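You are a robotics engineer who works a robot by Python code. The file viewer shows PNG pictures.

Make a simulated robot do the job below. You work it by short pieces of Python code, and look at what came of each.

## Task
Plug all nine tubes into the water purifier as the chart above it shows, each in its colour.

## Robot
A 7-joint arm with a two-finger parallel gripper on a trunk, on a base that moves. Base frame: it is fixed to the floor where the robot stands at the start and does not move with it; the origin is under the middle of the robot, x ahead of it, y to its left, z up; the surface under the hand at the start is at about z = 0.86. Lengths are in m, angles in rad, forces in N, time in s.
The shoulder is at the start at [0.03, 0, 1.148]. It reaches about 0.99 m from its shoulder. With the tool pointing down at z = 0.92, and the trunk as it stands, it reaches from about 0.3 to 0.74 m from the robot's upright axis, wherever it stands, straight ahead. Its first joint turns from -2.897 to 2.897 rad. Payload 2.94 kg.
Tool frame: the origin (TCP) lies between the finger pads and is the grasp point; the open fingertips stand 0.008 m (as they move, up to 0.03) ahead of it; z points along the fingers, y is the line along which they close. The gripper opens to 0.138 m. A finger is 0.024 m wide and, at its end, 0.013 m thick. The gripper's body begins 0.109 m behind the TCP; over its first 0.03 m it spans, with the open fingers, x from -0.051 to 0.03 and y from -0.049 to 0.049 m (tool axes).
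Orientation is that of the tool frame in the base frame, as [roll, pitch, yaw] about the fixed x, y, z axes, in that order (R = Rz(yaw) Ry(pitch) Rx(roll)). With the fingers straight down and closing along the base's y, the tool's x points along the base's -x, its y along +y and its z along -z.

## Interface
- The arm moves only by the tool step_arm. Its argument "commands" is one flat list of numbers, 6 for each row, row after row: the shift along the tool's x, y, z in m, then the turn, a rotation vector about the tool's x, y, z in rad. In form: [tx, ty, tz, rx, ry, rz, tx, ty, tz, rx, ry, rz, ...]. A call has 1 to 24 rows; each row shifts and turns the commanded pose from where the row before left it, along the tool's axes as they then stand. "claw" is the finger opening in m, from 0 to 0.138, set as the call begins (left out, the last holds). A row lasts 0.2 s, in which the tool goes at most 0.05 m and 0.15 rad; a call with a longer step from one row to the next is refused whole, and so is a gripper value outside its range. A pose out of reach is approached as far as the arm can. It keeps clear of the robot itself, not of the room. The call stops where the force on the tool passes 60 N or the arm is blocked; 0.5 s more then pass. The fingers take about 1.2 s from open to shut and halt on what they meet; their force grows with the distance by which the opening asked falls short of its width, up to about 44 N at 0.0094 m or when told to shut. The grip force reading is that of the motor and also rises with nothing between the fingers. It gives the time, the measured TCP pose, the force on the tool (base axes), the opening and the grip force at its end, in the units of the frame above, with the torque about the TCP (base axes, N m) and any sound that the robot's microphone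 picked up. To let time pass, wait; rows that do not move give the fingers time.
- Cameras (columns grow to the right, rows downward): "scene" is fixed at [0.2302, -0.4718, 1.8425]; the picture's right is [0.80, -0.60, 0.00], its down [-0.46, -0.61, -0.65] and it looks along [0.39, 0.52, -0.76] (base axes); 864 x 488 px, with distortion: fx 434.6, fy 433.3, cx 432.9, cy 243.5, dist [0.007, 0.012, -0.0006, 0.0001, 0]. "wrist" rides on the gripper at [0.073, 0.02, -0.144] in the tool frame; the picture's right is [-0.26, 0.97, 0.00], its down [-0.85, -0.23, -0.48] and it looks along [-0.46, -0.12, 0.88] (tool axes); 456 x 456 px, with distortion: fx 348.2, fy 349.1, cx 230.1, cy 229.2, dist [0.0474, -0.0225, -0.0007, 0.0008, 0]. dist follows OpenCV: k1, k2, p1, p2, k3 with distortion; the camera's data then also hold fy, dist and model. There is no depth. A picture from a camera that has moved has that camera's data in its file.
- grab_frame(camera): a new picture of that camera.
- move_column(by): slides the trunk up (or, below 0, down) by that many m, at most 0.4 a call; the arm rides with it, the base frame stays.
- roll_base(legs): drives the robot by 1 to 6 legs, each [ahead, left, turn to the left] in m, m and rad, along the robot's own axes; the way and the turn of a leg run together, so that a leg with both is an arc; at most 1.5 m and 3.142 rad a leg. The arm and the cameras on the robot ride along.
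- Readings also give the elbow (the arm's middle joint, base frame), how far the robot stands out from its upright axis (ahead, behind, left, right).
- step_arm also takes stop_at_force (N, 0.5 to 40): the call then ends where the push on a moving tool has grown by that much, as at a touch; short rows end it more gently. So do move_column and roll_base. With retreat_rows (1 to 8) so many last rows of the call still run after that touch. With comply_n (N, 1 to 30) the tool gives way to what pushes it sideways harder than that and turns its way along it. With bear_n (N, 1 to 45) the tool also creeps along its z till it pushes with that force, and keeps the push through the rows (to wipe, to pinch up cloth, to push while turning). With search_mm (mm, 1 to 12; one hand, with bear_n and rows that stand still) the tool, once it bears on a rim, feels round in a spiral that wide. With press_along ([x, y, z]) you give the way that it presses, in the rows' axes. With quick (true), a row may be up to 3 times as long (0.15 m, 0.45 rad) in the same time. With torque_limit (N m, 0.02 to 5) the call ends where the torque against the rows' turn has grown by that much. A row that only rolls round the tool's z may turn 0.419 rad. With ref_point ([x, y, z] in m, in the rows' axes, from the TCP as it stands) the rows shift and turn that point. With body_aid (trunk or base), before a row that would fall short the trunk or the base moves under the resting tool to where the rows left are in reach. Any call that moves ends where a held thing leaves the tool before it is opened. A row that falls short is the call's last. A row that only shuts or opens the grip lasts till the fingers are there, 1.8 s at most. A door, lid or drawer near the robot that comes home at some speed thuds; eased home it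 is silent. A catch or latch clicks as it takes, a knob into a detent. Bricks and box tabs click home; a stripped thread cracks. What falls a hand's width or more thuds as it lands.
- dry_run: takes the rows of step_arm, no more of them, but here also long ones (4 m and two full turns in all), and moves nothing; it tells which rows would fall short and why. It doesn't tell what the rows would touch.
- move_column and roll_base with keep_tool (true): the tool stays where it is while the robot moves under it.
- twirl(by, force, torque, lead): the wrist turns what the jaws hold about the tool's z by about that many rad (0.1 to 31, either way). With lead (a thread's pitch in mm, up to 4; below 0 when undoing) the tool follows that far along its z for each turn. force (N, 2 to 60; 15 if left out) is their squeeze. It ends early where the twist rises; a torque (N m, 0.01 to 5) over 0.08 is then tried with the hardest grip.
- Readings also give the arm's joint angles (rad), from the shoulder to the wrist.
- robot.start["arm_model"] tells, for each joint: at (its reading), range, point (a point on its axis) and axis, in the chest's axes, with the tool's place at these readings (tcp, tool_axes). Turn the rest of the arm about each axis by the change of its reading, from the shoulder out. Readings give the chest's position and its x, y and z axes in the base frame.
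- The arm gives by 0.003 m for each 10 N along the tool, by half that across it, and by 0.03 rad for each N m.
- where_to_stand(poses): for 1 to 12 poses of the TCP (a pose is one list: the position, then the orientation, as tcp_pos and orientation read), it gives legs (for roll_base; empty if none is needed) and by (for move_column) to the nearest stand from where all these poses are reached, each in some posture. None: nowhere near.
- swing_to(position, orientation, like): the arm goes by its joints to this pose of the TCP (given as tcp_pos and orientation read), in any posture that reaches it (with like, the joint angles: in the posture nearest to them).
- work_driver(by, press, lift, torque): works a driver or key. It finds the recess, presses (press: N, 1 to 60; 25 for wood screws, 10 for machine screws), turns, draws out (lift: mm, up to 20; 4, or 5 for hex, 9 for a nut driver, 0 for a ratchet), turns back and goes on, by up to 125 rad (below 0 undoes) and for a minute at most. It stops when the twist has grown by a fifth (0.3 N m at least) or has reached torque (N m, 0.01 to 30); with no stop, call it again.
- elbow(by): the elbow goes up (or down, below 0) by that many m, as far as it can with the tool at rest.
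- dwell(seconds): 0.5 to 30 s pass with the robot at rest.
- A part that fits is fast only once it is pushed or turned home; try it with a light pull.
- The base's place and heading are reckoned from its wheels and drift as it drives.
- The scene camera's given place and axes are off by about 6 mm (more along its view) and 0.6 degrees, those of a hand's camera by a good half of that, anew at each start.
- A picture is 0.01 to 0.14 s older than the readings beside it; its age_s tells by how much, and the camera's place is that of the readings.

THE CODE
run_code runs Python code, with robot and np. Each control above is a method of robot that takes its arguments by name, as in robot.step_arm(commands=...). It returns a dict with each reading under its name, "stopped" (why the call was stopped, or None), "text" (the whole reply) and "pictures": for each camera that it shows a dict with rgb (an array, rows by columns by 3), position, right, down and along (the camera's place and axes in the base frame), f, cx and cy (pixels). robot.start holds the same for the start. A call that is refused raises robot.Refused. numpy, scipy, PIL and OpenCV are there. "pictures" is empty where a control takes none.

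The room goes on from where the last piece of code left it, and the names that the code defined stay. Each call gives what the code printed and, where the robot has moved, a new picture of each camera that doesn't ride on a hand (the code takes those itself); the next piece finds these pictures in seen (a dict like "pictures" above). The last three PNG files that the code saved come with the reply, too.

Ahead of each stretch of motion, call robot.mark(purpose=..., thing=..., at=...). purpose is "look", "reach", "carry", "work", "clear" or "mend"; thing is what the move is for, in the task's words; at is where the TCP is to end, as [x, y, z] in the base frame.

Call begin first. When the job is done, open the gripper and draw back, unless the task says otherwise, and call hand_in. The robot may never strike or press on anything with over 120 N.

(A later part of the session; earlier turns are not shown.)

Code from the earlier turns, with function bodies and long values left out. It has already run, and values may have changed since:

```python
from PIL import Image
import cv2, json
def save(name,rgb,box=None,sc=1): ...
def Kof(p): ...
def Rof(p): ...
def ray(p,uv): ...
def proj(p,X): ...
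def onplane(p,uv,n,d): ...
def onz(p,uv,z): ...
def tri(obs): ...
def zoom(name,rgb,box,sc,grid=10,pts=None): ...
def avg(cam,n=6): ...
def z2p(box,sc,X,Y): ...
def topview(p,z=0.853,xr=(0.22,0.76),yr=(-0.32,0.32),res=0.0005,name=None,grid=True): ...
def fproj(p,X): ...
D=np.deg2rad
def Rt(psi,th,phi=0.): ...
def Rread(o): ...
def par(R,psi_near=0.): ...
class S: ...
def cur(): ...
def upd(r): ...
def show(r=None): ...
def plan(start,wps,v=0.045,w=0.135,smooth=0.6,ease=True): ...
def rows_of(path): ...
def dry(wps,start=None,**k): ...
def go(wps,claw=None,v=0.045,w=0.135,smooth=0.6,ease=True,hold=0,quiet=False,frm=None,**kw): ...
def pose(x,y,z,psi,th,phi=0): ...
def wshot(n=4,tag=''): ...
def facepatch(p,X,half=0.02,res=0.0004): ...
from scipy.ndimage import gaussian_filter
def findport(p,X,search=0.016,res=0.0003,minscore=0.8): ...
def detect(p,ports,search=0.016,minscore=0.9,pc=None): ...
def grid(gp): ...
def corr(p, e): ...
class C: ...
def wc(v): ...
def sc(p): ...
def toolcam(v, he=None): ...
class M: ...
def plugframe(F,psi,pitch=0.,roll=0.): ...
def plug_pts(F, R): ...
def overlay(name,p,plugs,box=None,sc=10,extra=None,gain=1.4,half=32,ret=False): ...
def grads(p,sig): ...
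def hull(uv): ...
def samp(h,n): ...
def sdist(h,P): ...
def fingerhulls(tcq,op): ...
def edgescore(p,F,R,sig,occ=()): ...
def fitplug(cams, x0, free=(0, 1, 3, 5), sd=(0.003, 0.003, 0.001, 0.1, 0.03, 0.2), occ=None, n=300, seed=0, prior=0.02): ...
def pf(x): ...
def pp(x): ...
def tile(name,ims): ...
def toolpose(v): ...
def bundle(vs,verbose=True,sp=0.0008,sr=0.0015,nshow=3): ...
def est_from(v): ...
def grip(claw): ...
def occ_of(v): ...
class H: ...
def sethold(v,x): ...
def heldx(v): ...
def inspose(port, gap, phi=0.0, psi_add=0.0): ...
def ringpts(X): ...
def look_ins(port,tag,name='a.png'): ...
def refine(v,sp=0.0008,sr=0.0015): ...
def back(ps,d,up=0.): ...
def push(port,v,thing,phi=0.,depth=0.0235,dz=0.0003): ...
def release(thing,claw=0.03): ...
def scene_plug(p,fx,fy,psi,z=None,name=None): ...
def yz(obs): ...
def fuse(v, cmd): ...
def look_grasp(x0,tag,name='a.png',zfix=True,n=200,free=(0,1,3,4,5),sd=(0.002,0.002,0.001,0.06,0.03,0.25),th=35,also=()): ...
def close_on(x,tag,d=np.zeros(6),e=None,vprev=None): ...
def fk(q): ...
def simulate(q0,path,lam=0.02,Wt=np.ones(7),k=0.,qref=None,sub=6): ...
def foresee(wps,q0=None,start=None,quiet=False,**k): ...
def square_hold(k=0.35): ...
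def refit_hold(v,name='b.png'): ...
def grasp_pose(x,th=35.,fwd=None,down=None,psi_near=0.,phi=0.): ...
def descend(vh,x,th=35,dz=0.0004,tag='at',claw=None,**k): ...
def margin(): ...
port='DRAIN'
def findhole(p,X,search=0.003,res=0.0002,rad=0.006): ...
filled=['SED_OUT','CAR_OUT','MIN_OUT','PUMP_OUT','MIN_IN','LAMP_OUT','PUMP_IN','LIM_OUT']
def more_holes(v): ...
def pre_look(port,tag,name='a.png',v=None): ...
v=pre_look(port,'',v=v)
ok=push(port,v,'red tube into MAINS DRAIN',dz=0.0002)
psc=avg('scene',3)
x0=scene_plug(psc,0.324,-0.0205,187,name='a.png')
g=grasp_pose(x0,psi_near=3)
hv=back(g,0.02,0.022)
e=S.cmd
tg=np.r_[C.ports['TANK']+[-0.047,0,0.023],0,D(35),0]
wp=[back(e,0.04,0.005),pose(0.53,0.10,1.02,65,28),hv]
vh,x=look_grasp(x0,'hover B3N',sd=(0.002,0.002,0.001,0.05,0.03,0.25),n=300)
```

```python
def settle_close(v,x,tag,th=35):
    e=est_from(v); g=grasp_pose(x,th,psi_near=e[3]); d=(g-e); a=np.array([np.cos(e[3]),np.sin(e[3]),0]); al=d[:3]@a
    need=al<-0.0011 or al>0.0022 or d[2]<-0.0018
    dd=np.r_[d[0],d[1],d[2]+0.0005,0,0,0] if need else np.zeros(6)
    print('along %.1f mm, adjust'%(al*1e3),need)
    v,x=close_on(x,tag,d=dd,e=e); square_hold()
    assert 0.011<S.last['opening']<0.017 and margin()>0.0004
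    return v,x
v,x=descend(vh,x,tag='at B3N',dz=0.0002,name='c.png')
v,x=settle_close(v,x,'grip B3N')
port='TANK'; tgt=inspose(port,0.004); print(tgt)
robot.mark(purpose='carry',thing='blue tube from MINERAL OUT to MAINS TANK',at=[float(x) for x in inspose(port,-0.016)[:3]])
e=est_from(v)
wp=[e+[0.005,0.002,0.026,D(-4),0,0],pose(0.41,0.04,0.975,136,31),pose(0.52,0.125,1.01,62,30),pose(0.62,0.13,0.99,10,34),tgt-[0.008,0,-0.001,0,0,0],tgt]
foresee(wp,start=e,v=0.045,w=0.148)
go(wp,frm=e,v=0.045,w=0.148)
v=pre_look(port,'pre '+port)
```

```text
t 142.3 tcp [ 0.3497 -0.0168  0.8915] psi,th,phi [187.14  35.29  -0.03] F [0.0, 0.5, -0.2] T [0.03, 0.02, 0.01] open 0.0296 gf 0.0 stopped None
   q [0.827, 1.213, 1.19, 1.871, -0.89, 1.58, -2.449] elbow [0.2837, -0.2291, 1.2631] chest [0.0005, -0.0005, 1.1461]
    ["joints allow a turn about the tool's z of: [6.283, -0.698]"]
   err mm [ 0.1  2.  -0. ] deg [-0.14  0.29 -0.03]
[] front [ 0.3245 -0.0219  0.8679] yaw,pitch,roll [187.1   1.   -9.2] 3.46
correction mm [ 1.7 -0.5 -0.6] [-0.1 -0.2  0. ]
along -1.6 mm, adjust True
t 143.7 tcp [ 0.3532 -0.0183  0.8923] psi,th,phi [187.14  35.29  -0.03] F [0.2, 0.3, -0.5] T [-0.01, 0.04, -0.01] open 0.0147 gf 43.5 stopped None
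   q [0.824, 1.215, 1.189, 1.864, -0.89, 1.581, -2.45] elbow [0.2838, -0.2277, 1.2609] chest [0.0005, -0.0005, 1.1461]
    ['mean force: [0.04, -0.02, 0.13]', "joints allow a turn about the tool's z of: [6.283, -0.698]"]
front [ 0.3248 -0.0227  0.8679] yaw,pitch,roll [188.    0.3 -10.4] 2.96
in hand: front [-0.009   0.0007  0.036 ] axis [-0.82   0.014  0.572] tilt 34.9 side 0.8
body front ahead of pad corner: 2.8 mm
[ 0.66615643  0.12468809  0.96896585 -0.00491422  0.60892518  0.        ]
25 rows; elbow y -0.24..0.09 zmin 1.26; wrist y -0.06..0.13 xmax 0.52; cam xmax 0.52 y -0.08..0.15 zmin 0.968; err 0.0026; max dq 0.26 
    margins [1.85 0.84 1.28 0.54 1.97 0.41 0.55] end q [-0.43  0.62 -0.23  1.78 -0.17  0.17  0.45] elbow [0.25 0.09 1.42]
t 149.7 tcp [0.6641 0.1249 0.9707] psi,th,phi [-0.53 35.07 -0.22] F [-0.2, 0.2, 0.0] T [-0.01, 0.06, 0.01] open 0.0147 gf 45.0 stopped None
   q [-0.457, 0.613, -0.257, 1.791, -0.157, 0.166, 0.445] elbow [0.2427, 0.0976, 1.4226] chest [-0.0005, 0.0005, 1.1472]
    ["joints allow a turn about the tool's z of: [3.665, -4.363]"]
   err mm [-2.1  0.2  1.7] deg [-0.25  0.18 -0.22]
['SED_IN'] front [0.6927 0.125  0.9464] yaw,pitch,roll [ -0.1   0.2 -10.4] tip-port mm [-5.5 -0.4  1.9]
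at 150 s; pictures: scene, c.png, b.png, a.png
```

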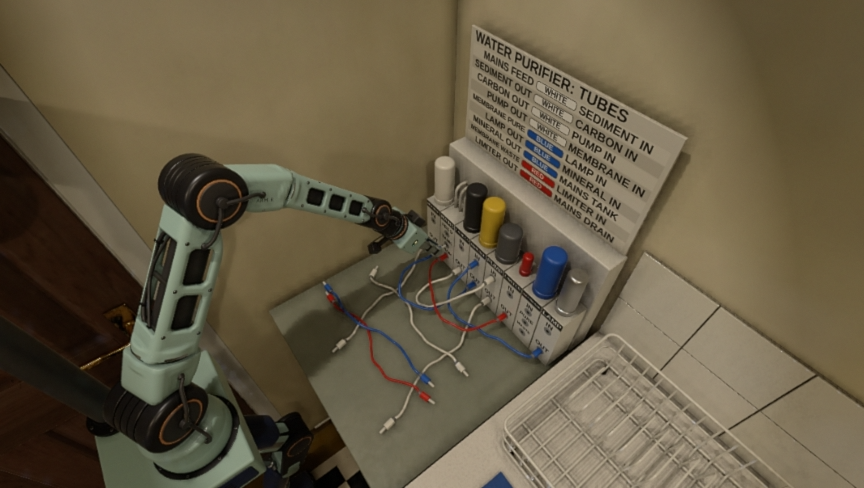

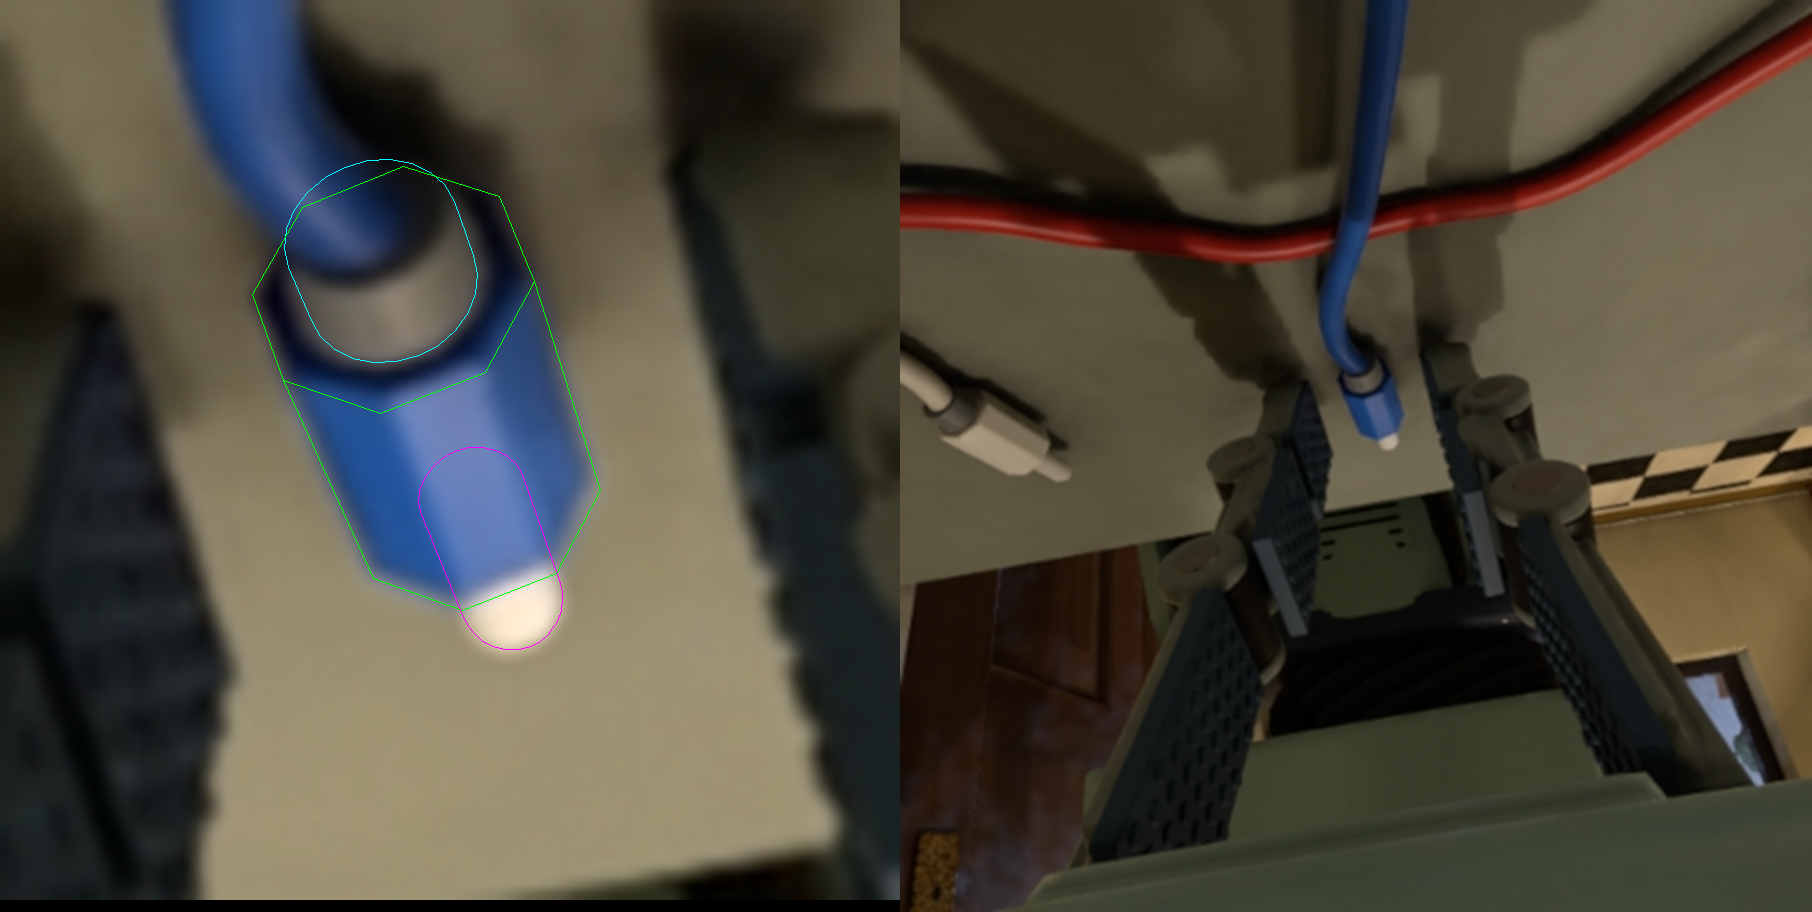

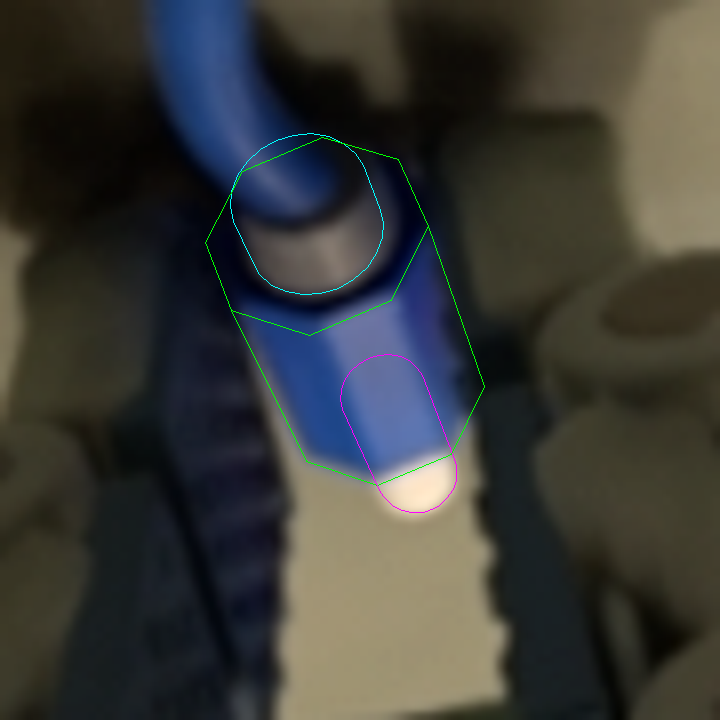

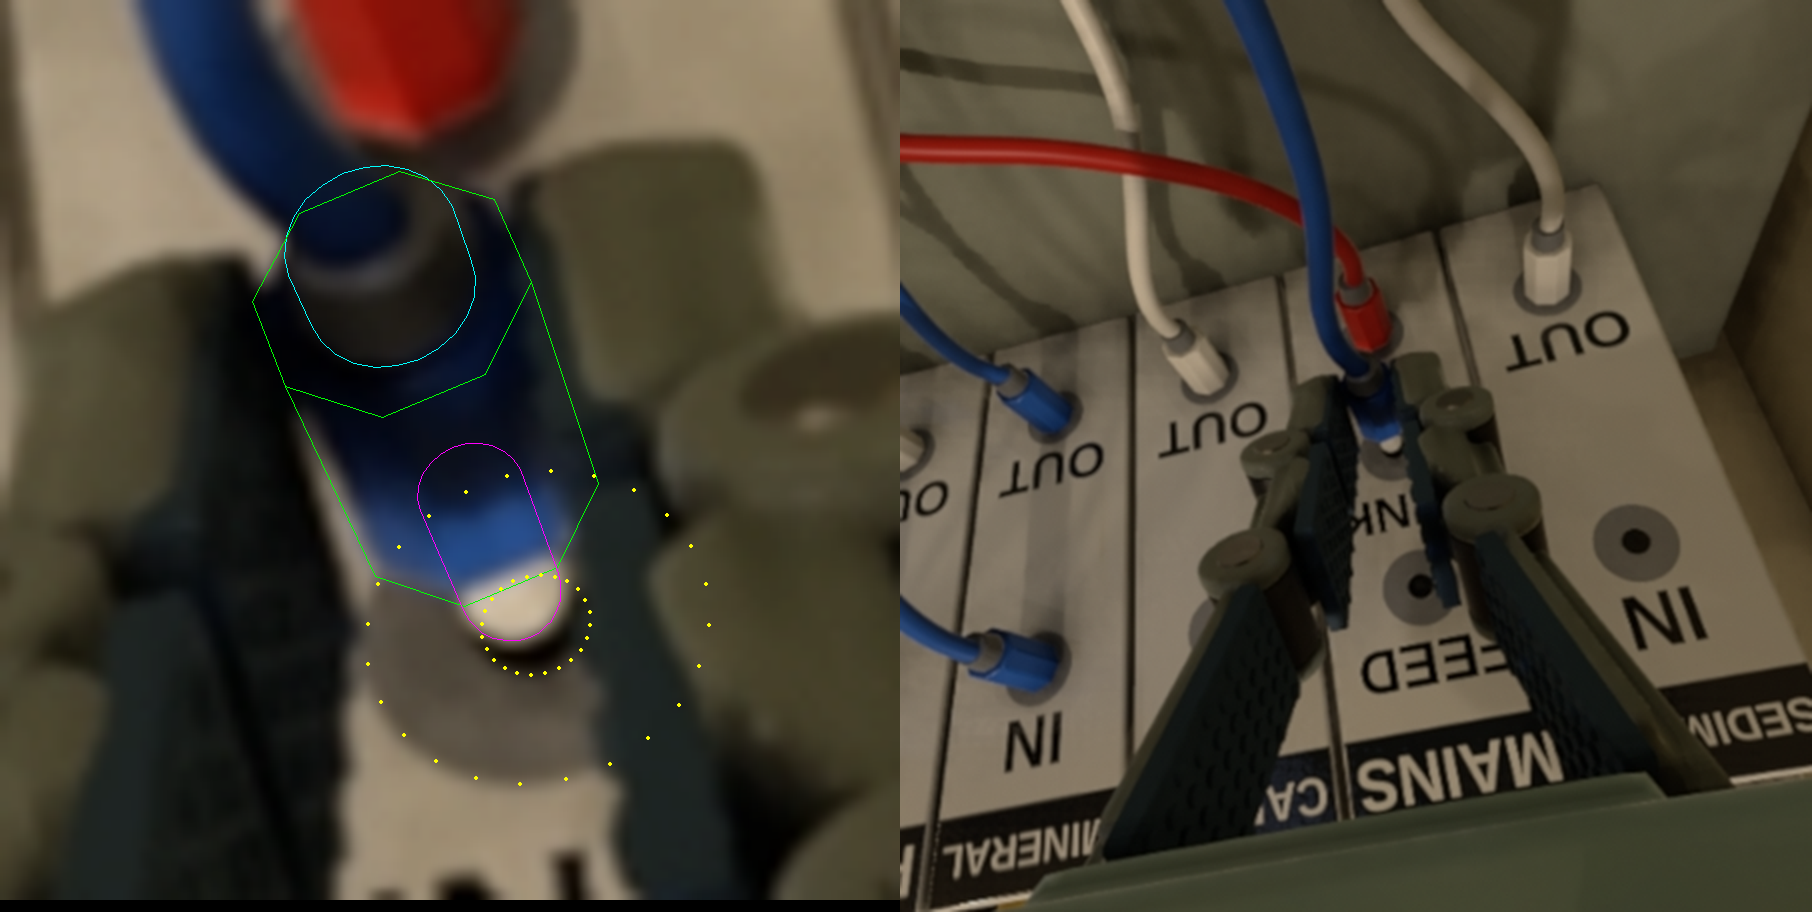

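```python
ok=push(port,v,'blue tube into MAINS TANK',dz=0.0)
assert ok
filled.append(port)
release('blue tube in MAINS TANK')
psc=avg('scene',3); topview(sc(psc),z=C.zt+0.006,name='c.png')
zoom('b.png',psc['rgb'],(310,230,560,445),5)
```

```text
t 151.7 tcp [0.6845 0.1244 0.9697] psi,th,phi [-0.4  33.86 -0.12] F [-16.3, 0.8, 4.3] T [0.01, 0.38, 0.03] open 0.0147 gf 43.6 stopped None
   q [-0.393, 0.661, -0.197, 1.684, -0.145, 0.241, 0.408] elbow [0.2595, 0.089, 1.4113] chest [-0.0019, 0.0005, 1.1476]
    ["joints allow a turn about the tool's z of: [3.665, -4.189]", 'heard: snap']
   err mm [-9.2 -0.3  0.7] deg [-0.12 -1.03 -0.12]
snap True tip-port mm [13.9 -0.4 -0.1]
t 152.4 tcp [0.684  0.1243 0.9694] psi,th,phi [-0.55 34.95 -0.17] F [4.1, 0.7, 0.5] T [-0.02, 0.02, -0.04] open 0.0147 gf 44.1 stopped None
   q [-0.414, 0.651, -0.222, 1.716, -0.15, 0.199, 0.422] elbow [0.2543, 0.0907, 1.4123] chest [0.001, -0.0002, 1.1482]
    ["joints allow a turn about the tool's z of: [3.665, -4.363]"]
   err mm [ 0.9 -0.4  0.4] deg [-0.27  0.06 -0.17]
after pull: tip-port mm [13.9 -0.7  0.5]
released 0.0296 [-0.4, 0.6, 0.0]
at 153 s; pictures: scene, c.png, b.png
```

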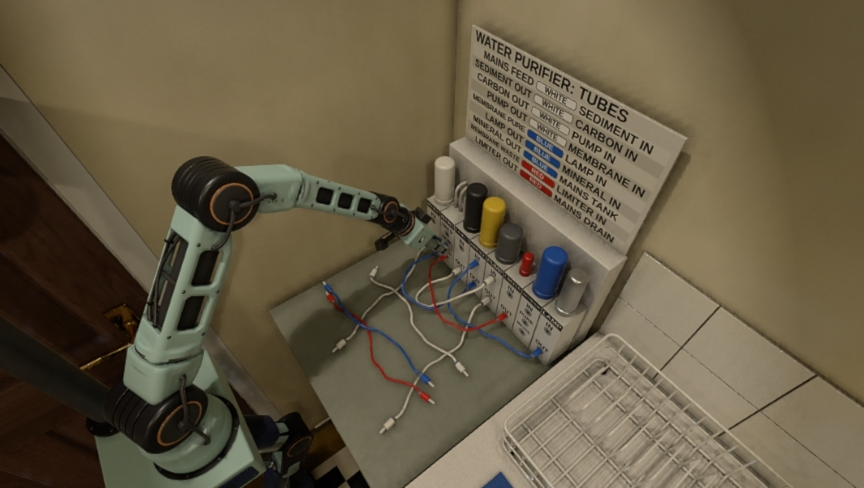

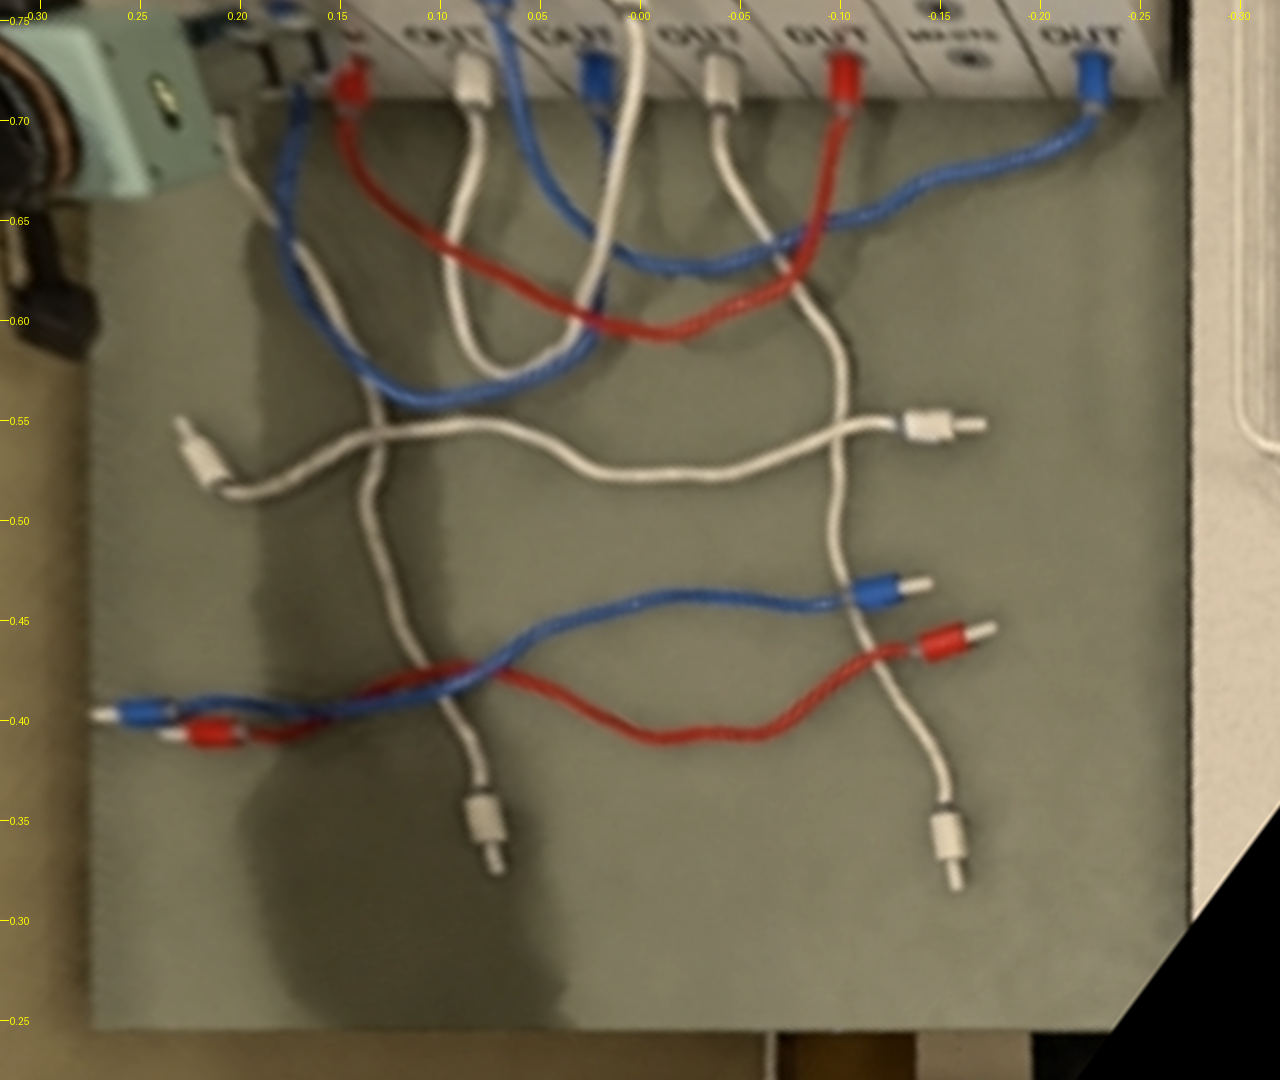

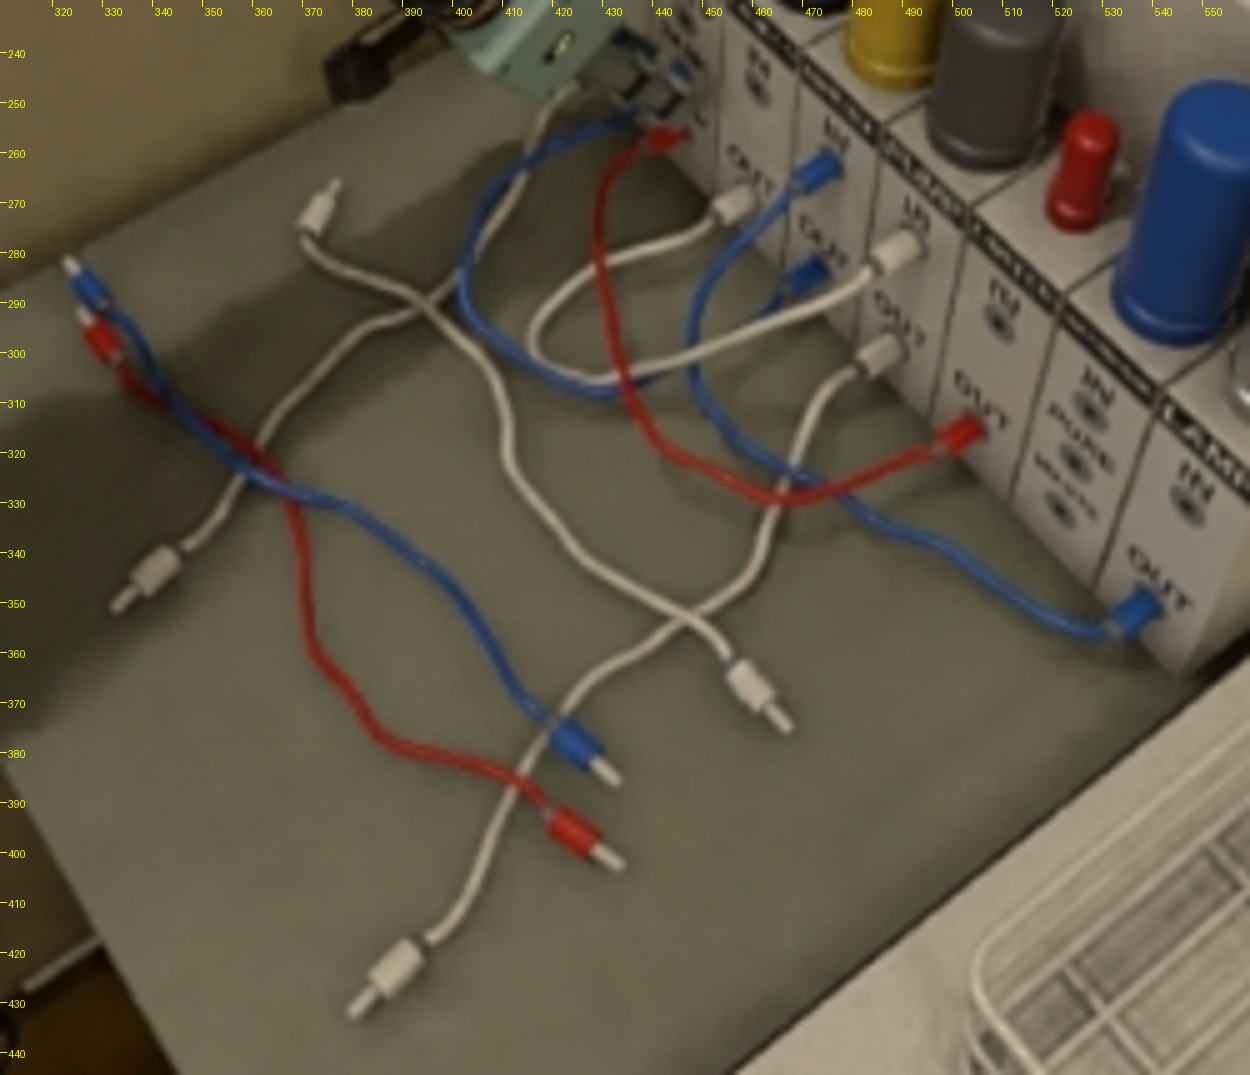

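```python
x0=scene_plug(psc,0.5475,-0.156,-90,name='a.png'); x0[0]-=0.002
g=grasp_pose(x0,th=31); hv=back(g,0.02,0.022); print(g)
e=S.cmd
tg=np.r_[C.ports['FEED']+[-0.047,0,0.023],0,D(31),0]
for mid in ([pose(0.585,0.04,1.05,-25,22),pose(0.545,-0.09,1.0,-75,24)],[pose(0.585,0.04,1.05,-20,15),pose(0.545,-0.09,1.0,-75,18)]):
    wp=[back(e,0.04,0.005)]+mid+[hv]
    qe=foresee(wp+[g],w=0.145)
    foresee([g+[0.0,0,0.03,0,0,0],pose(0.53,-0.07,1.01,-70,26),pose(0.55,0.05,1.06,-28,24),pose(0.62,0.12,1.035,-4,30),tg],q0=qe,start=g)
```

```text
scene fit front [ 0.5477 -0.1563  0.8679] yaw,pitch,roll [-88.8   0.    0. ] 4.23
[ 0.54512326 -0.12978118  0.89163012 -1.54991173  0.54105207  0.        ]
15 rows; elbow y 0.07..0.14 zmin 1.35; wrist y 0.01..0.13 xmax 0.54; cam xmax 0.56 y 0.02..0.15 zmin 0.976; err 0.0008; max dq 0.13 
    margins [2.28 1.14 1.82 0.74 2.71 1.27 1.42] end q [-0.54  0.92 -0.72  1.73  0.02  0.65  1.58] elbow [0.3  0.14 1.35]
15 rows; elbow y 0.08..0.14 zmin 1.35; wrist y 0.01..0.13 xmax 0.54; cam xmax 0.56 y 0.02..0.15 zmin 0.976; err 0.0000; max dq 0.12 
    margins [2.14 1.14 1.82 0.64 2.66 1.3  1.42] end q [-0.4   0.56 -0.2   1.69 -0.06  0.38  0.31] elbow [0.23 0.08 1.43]
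16 rows; elbow y 0.05..0.13 zmin 1.35; wrist y -0.00..0.13 xmax 0.54; cam xmax 0.56 y 0.02..0.15 zmin 0.976; err 0.0008; max dq 0.16 
    margins [2.32 1.16 1.86 0.79 2.71 1.21 1.39] end q [-0.52  0.9  -0.69  1.73 -0.03  0.65  1.62] elbow [0.3  0.13 1.35]
15 rows; elbow y 0.07..0.13 zmin 1.35; wrist y 0.01..0.13 xmax 0.54; cam xmax 0.56 y 0.02..0.15 zmin 0.976; err 0.0000; max dq 0.12 
    margins [2.18 1.16 1.85 0.64 2.62 1.3  1.39] end q [-0.38  0.56 -0.17  1.69 -0.11  0.38  0.34] elbow [0.24 0.07 1.44]
at 153 s; pictures: a.png
```

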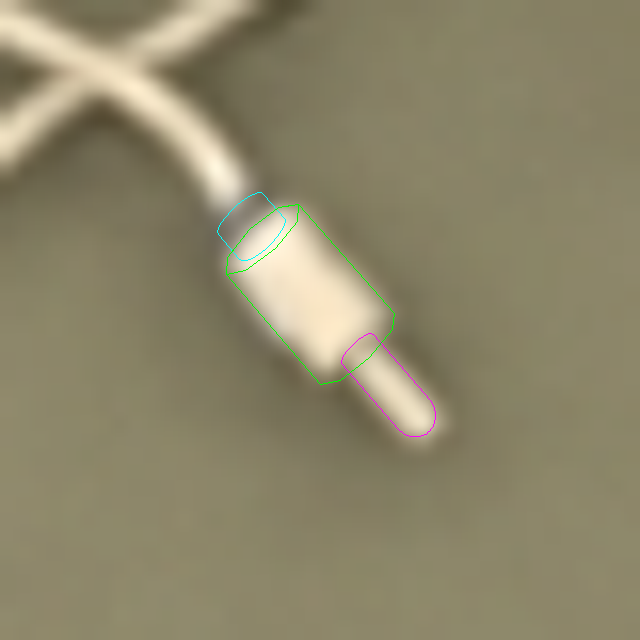

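```python
robot.mark(purpose='reach',thing='loose white tube, right plug',at=[float(x) for x in g[:3]])
g[2]+=0.0003
wp=[back(e,0.04,0.005),pose(0.585,0.04,1.05,-25,22),pose(0.545,-0.09,0.99,-78,26),back(g,0.008,0.02),back(g,0.002,0.005),g]
foresee(wp,w=0.145)
go(wp,frm=e,w=0.145)
v,x=look_grasp(x0,'at W4R',th=31,n=300)
```

```text
15 rows; elbow y 0.07..0.14 zmin 1.35; wrist y 0.01..0.13 xmax 0.54; cam xmax 0.56 y 0.02..0.15 zmin 0.977; err 0.0008; max dq 0.14 
    margins [2.24 1.14 1.82 0.73 2.71 1.27 1.42] end q [-0.54  0.92 -0.72  1.73  0.02  0.65  1.58] elbow [0.3  0.14 1.35]
t 156.8 tcp [ 0.5453 -0.1289  0.8912] psi,th,phi [-88.72  31.28  -0.27] F [-0.9, 1.2, 2.8] T [-0.01, -0.04, 0.06] open 0.0296 gf 0.1 stopped None
   q [-0.546, 0.92, -0.728, 1.726, 0.021, 0.658, 1.574] elbow [0.3012, 0.1333, 1.3427] chest [-0.0012, 0.0005, 1.147]
    ["joints allow a turn about the tool's z of: [2.094, -5.411]"]
   err mm [ 0.2  0.9 -0.7] deg [ 0.08  0.28 -0.27]
[] front [ 0.5477 -0.1571  0.8679] yaw,pitch,roll [-86.5  -3.3   3.8] 2.97
correction mm [ 0.5 -1.4 -0.3] [ 2.2 -0.2  0.2]
at 157 s; pictures: scene, a.png
```

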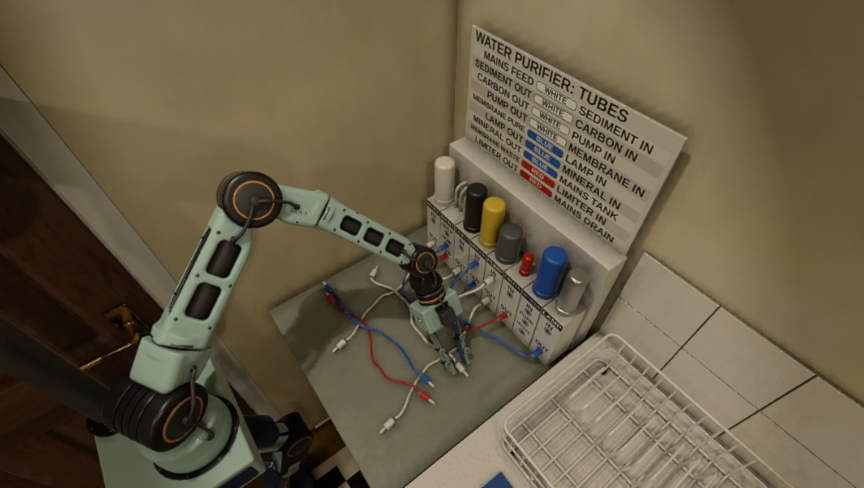

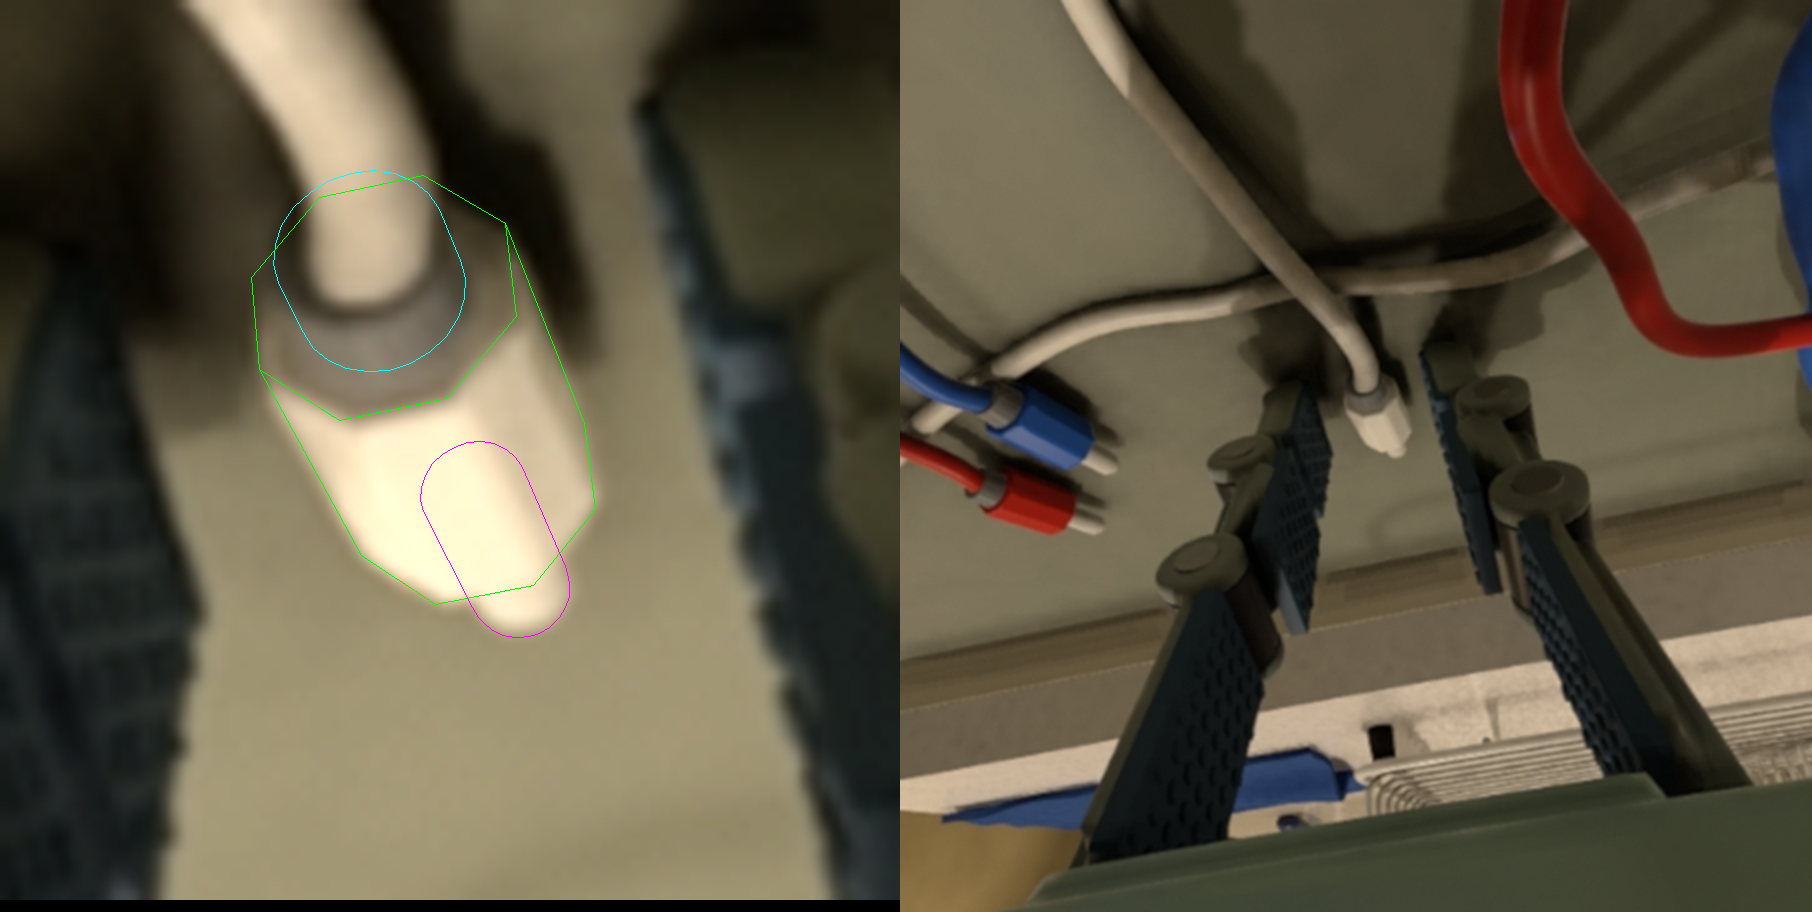

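```python
vW4R=v
e=est_from(v)
v,x=close_on(x,'grip W4R',d=np.array([0.0006,-0.0012,0.001,0,0,0]),e=e); square_hold()
assert 0.011<S.last['opening']<0.017 and margin()>0.0004
port='FEED'; tgt=inspose(port,0.004); print(tgt)
robot.mark(purpose='carry',thing='white tube to MAINS FEED',at=[float(x) for x in inspose(port,-0.016)[:3]])
e=est_from(v)
wp=[e+[-0.003,0.005,0.03,0,0,0],pose(0.515,-0.075,1.01,-72,28),pose(0.535,0.04,1.065,-30,27),pose(0.615,0.118,1.04,-4,32),tgt-[0.008,0,-0.001,0,0,0],tgt]
foresee(wp,start=e,v=0.04,w=0.148)
go(wp,frm=e,v=0.04,w=0.148)
v=pre_look(port,'pre '+port)
```

```text
t 158.2 tcp [ 0.5452 -0.1294  0.8923] psi,th,phi [-88.61  31.28  -0.27] F [-0.3, 0.0, -0.7] T [0.03, 0.0, 0.01] open 0.0148 gf 43.8 stopped None
   q [-0.541, 0.92, -0.726, 1.724, 0.021, 0.658, 1.569] elbow [0.3002, 0.1376, 1.3453] chest [-0.0009, 0.0005, 1.1469]
    ['mean force: [-0.01, 0.07, 0.35]', "joints allow a turn about the tool's z of: [2.094, -5.411]"]
front [ 0.5473 -0.1571  0.8679] yaw,pitch,roll [-88.9  -4.1  -1.7] 2.65
in hand: front [-0.0102  0.0004  0.0349] axis [-0.816 -0.006  0.578] tilt 35.3 side -0.3
body front ahead of pad corner: 3.2 mm
[0.66568412 0.12496702 1.01231579 0.00198733 0.61631798 0.        ]
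15 rows; elbow y 0.08..0.14 zmin 1.34; wrist y 0.01..0.13 xmax 0.54; cam xmax 0.56 y 0.02..0.15 zmin 0.976; err 0.0016; max dq 0.16 
    margins [2.03 1.14 1.76 0.56 2.58 1.32 1.43] end q [-0.45  0.54 -0.25  1.77 -0.11  0.25  0.37] elbow [0.23 0.08 1.44]
t 161.6 tcp [0.6664 0.125  1.0133] psi,th,phi [-0.02 35.35  0.26] F [0.4, -0.7, -0.5] T [0.03, -0.02, 0.0] open 0.0148 gf 43.6 stopped None
   q [-0.442, 0.538, -0.244, 1.772, -0.106, 0.246, 0.365] elbow [0.2263, 0.0843, 1.4376] chest [-0.0008, 0.0005, 1.1469]
    ["joints allow a turn about the tool's z of: [3.665, -4.189]"]
   err mm [0.7 0.  1. ] deg [-0.13  0.04  0.26]
['SED_IN', 'CAR_IN'] front [0.6956 0.1248 0.99  ] yaw,pitch,roll [-0.2  0.1 -1.1] tip-port mm [-2.6 -0.7  0.3]
at 162 s; pictures: scene, b.png, a.png
```

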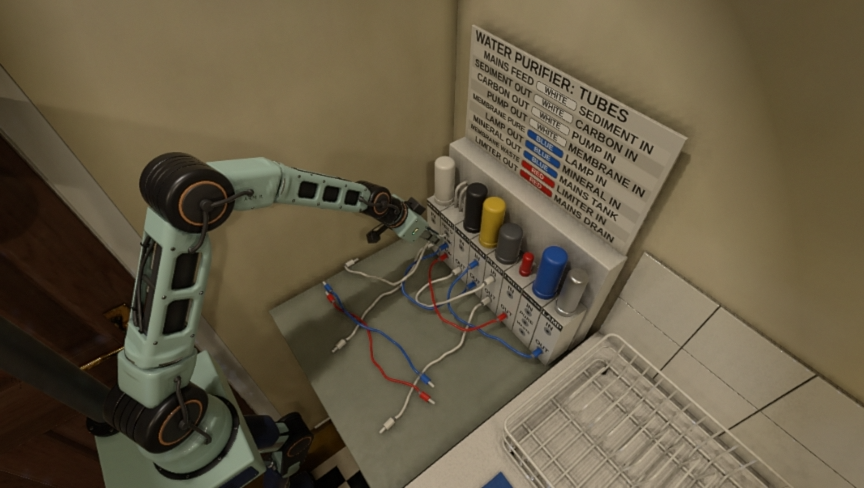

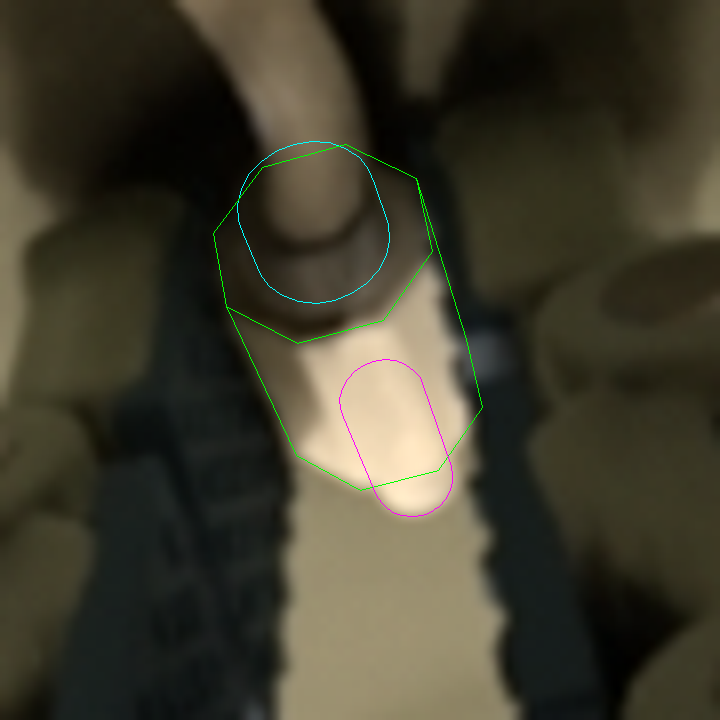

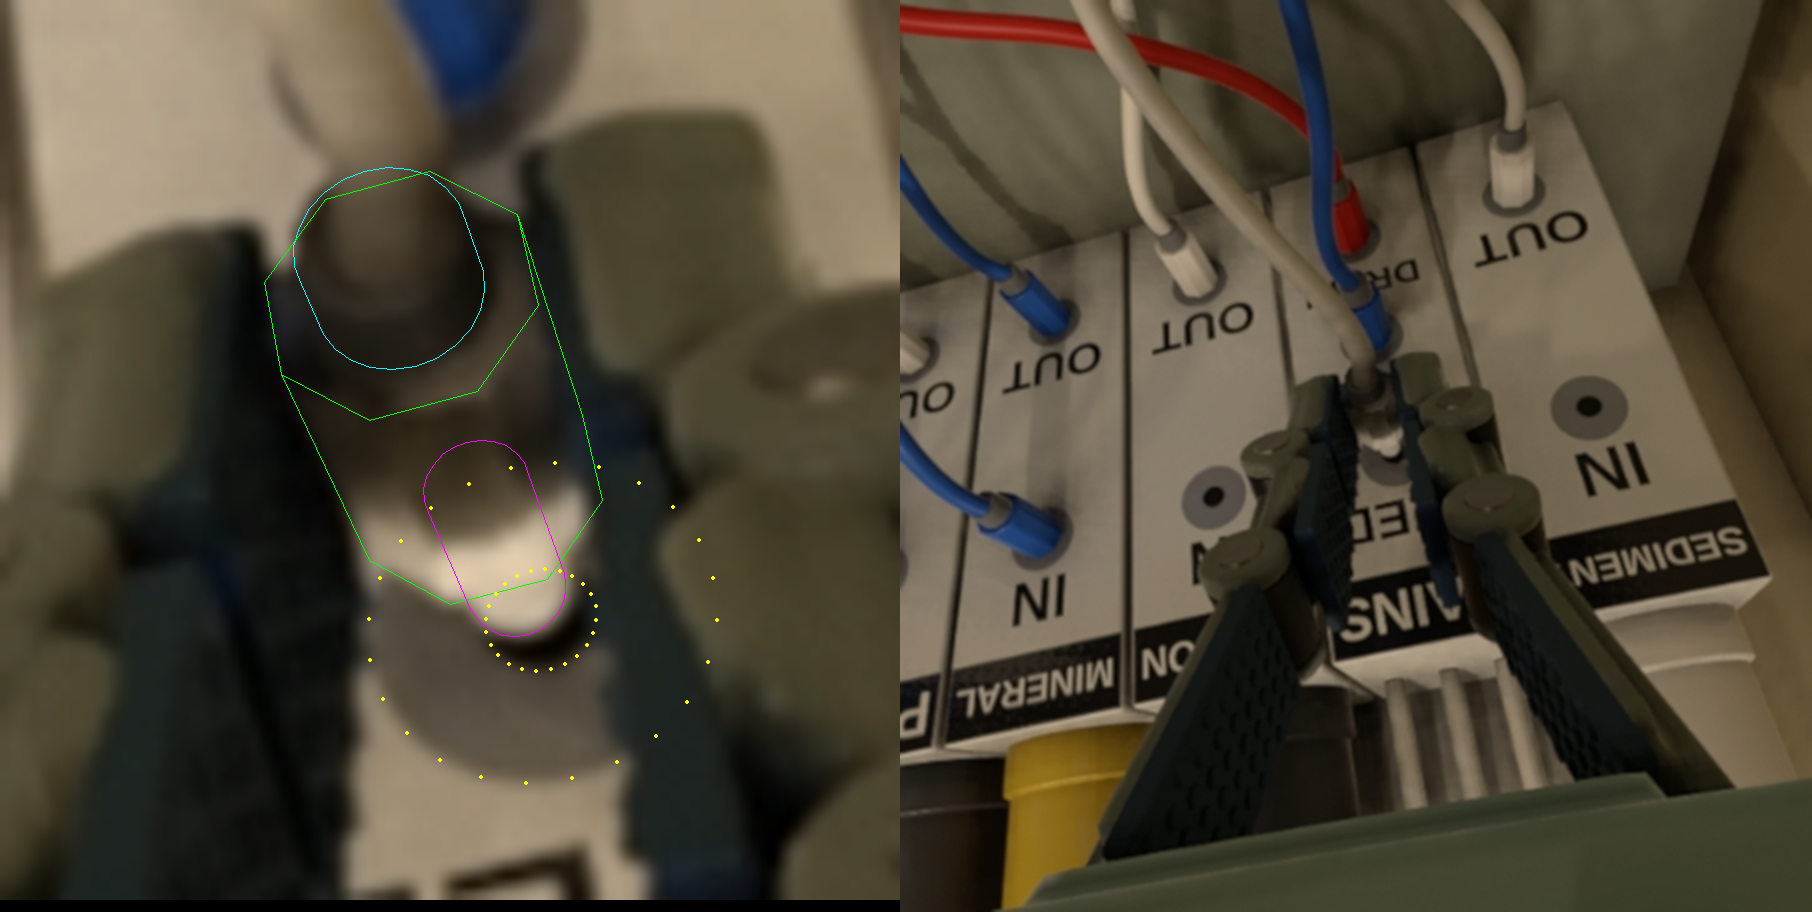

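```python
ok=push(port,v,'white tube into MAINS FEED',dz=0.0)
assert ok
filled.append(port)
release('white tube in MAINS FEED')
psc=avg('scene',3); topview(sc(psc),z=C.zt+0.006,xr=(0.36,0.72),yr=(0.0,0.33),res=0.0003,name='c.png')
zoom('b.png',psc['rgb'],(315,230,445,330),10)
```

```text
t 164.2 tcp [0.6864 0.1243 1.0118] psi,th,phi [ 0.12 34.78 -0.12] F [-10.9, 1.0, -0.1] T [0.0, 0.19, 0.04] open 0.0148 gf 43.8 stopped None
   q [-0.401, 0.586, -0.213, 1.677, -0.096, 0.302, 0.339] elbow [0.2449, 0.0785, 1.4312] chest [-0.0009, -0.0008, 1.1471]
    ["joints allow a turn about the tool's z of: [3.665, -4.189]", 'heard: snap']
   err mm [-6.8 -0.7 -0.5] deg [ 0.01 -0.53 -0.12]
snap True tip-port mm [16.5 -0.7 -0.9]
t 164.8 tcp [0.6864 0.1243 1.0114] psi,th,phi [ 0.15 35.47 -0.07] F [2.8, 0.8, -4.0] T [0.04, 0.01, 0.07] open 0.0148 gf 44.2 stopped None
   q [-0.414, 0.578, -0.223, 1.698, -0.099, 0.276, 0.347] elbow [0.239, 0.0839, 1.4309] chest [-0.0001, 0.0003, 1.148]
    ["joints allow a turn about the tool's z of: [3.665, -4.189]"]
   err mm [ 1.  -0.7 -0.9] deg [ 0.04  0.15 -0.07]
after pull: tip-port mm [16.8 -0.7 -0.8]
released 0.0297 [0.5, 0.2, 0.2]
at 166 s; pictures: scene, c.png, b.png
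```

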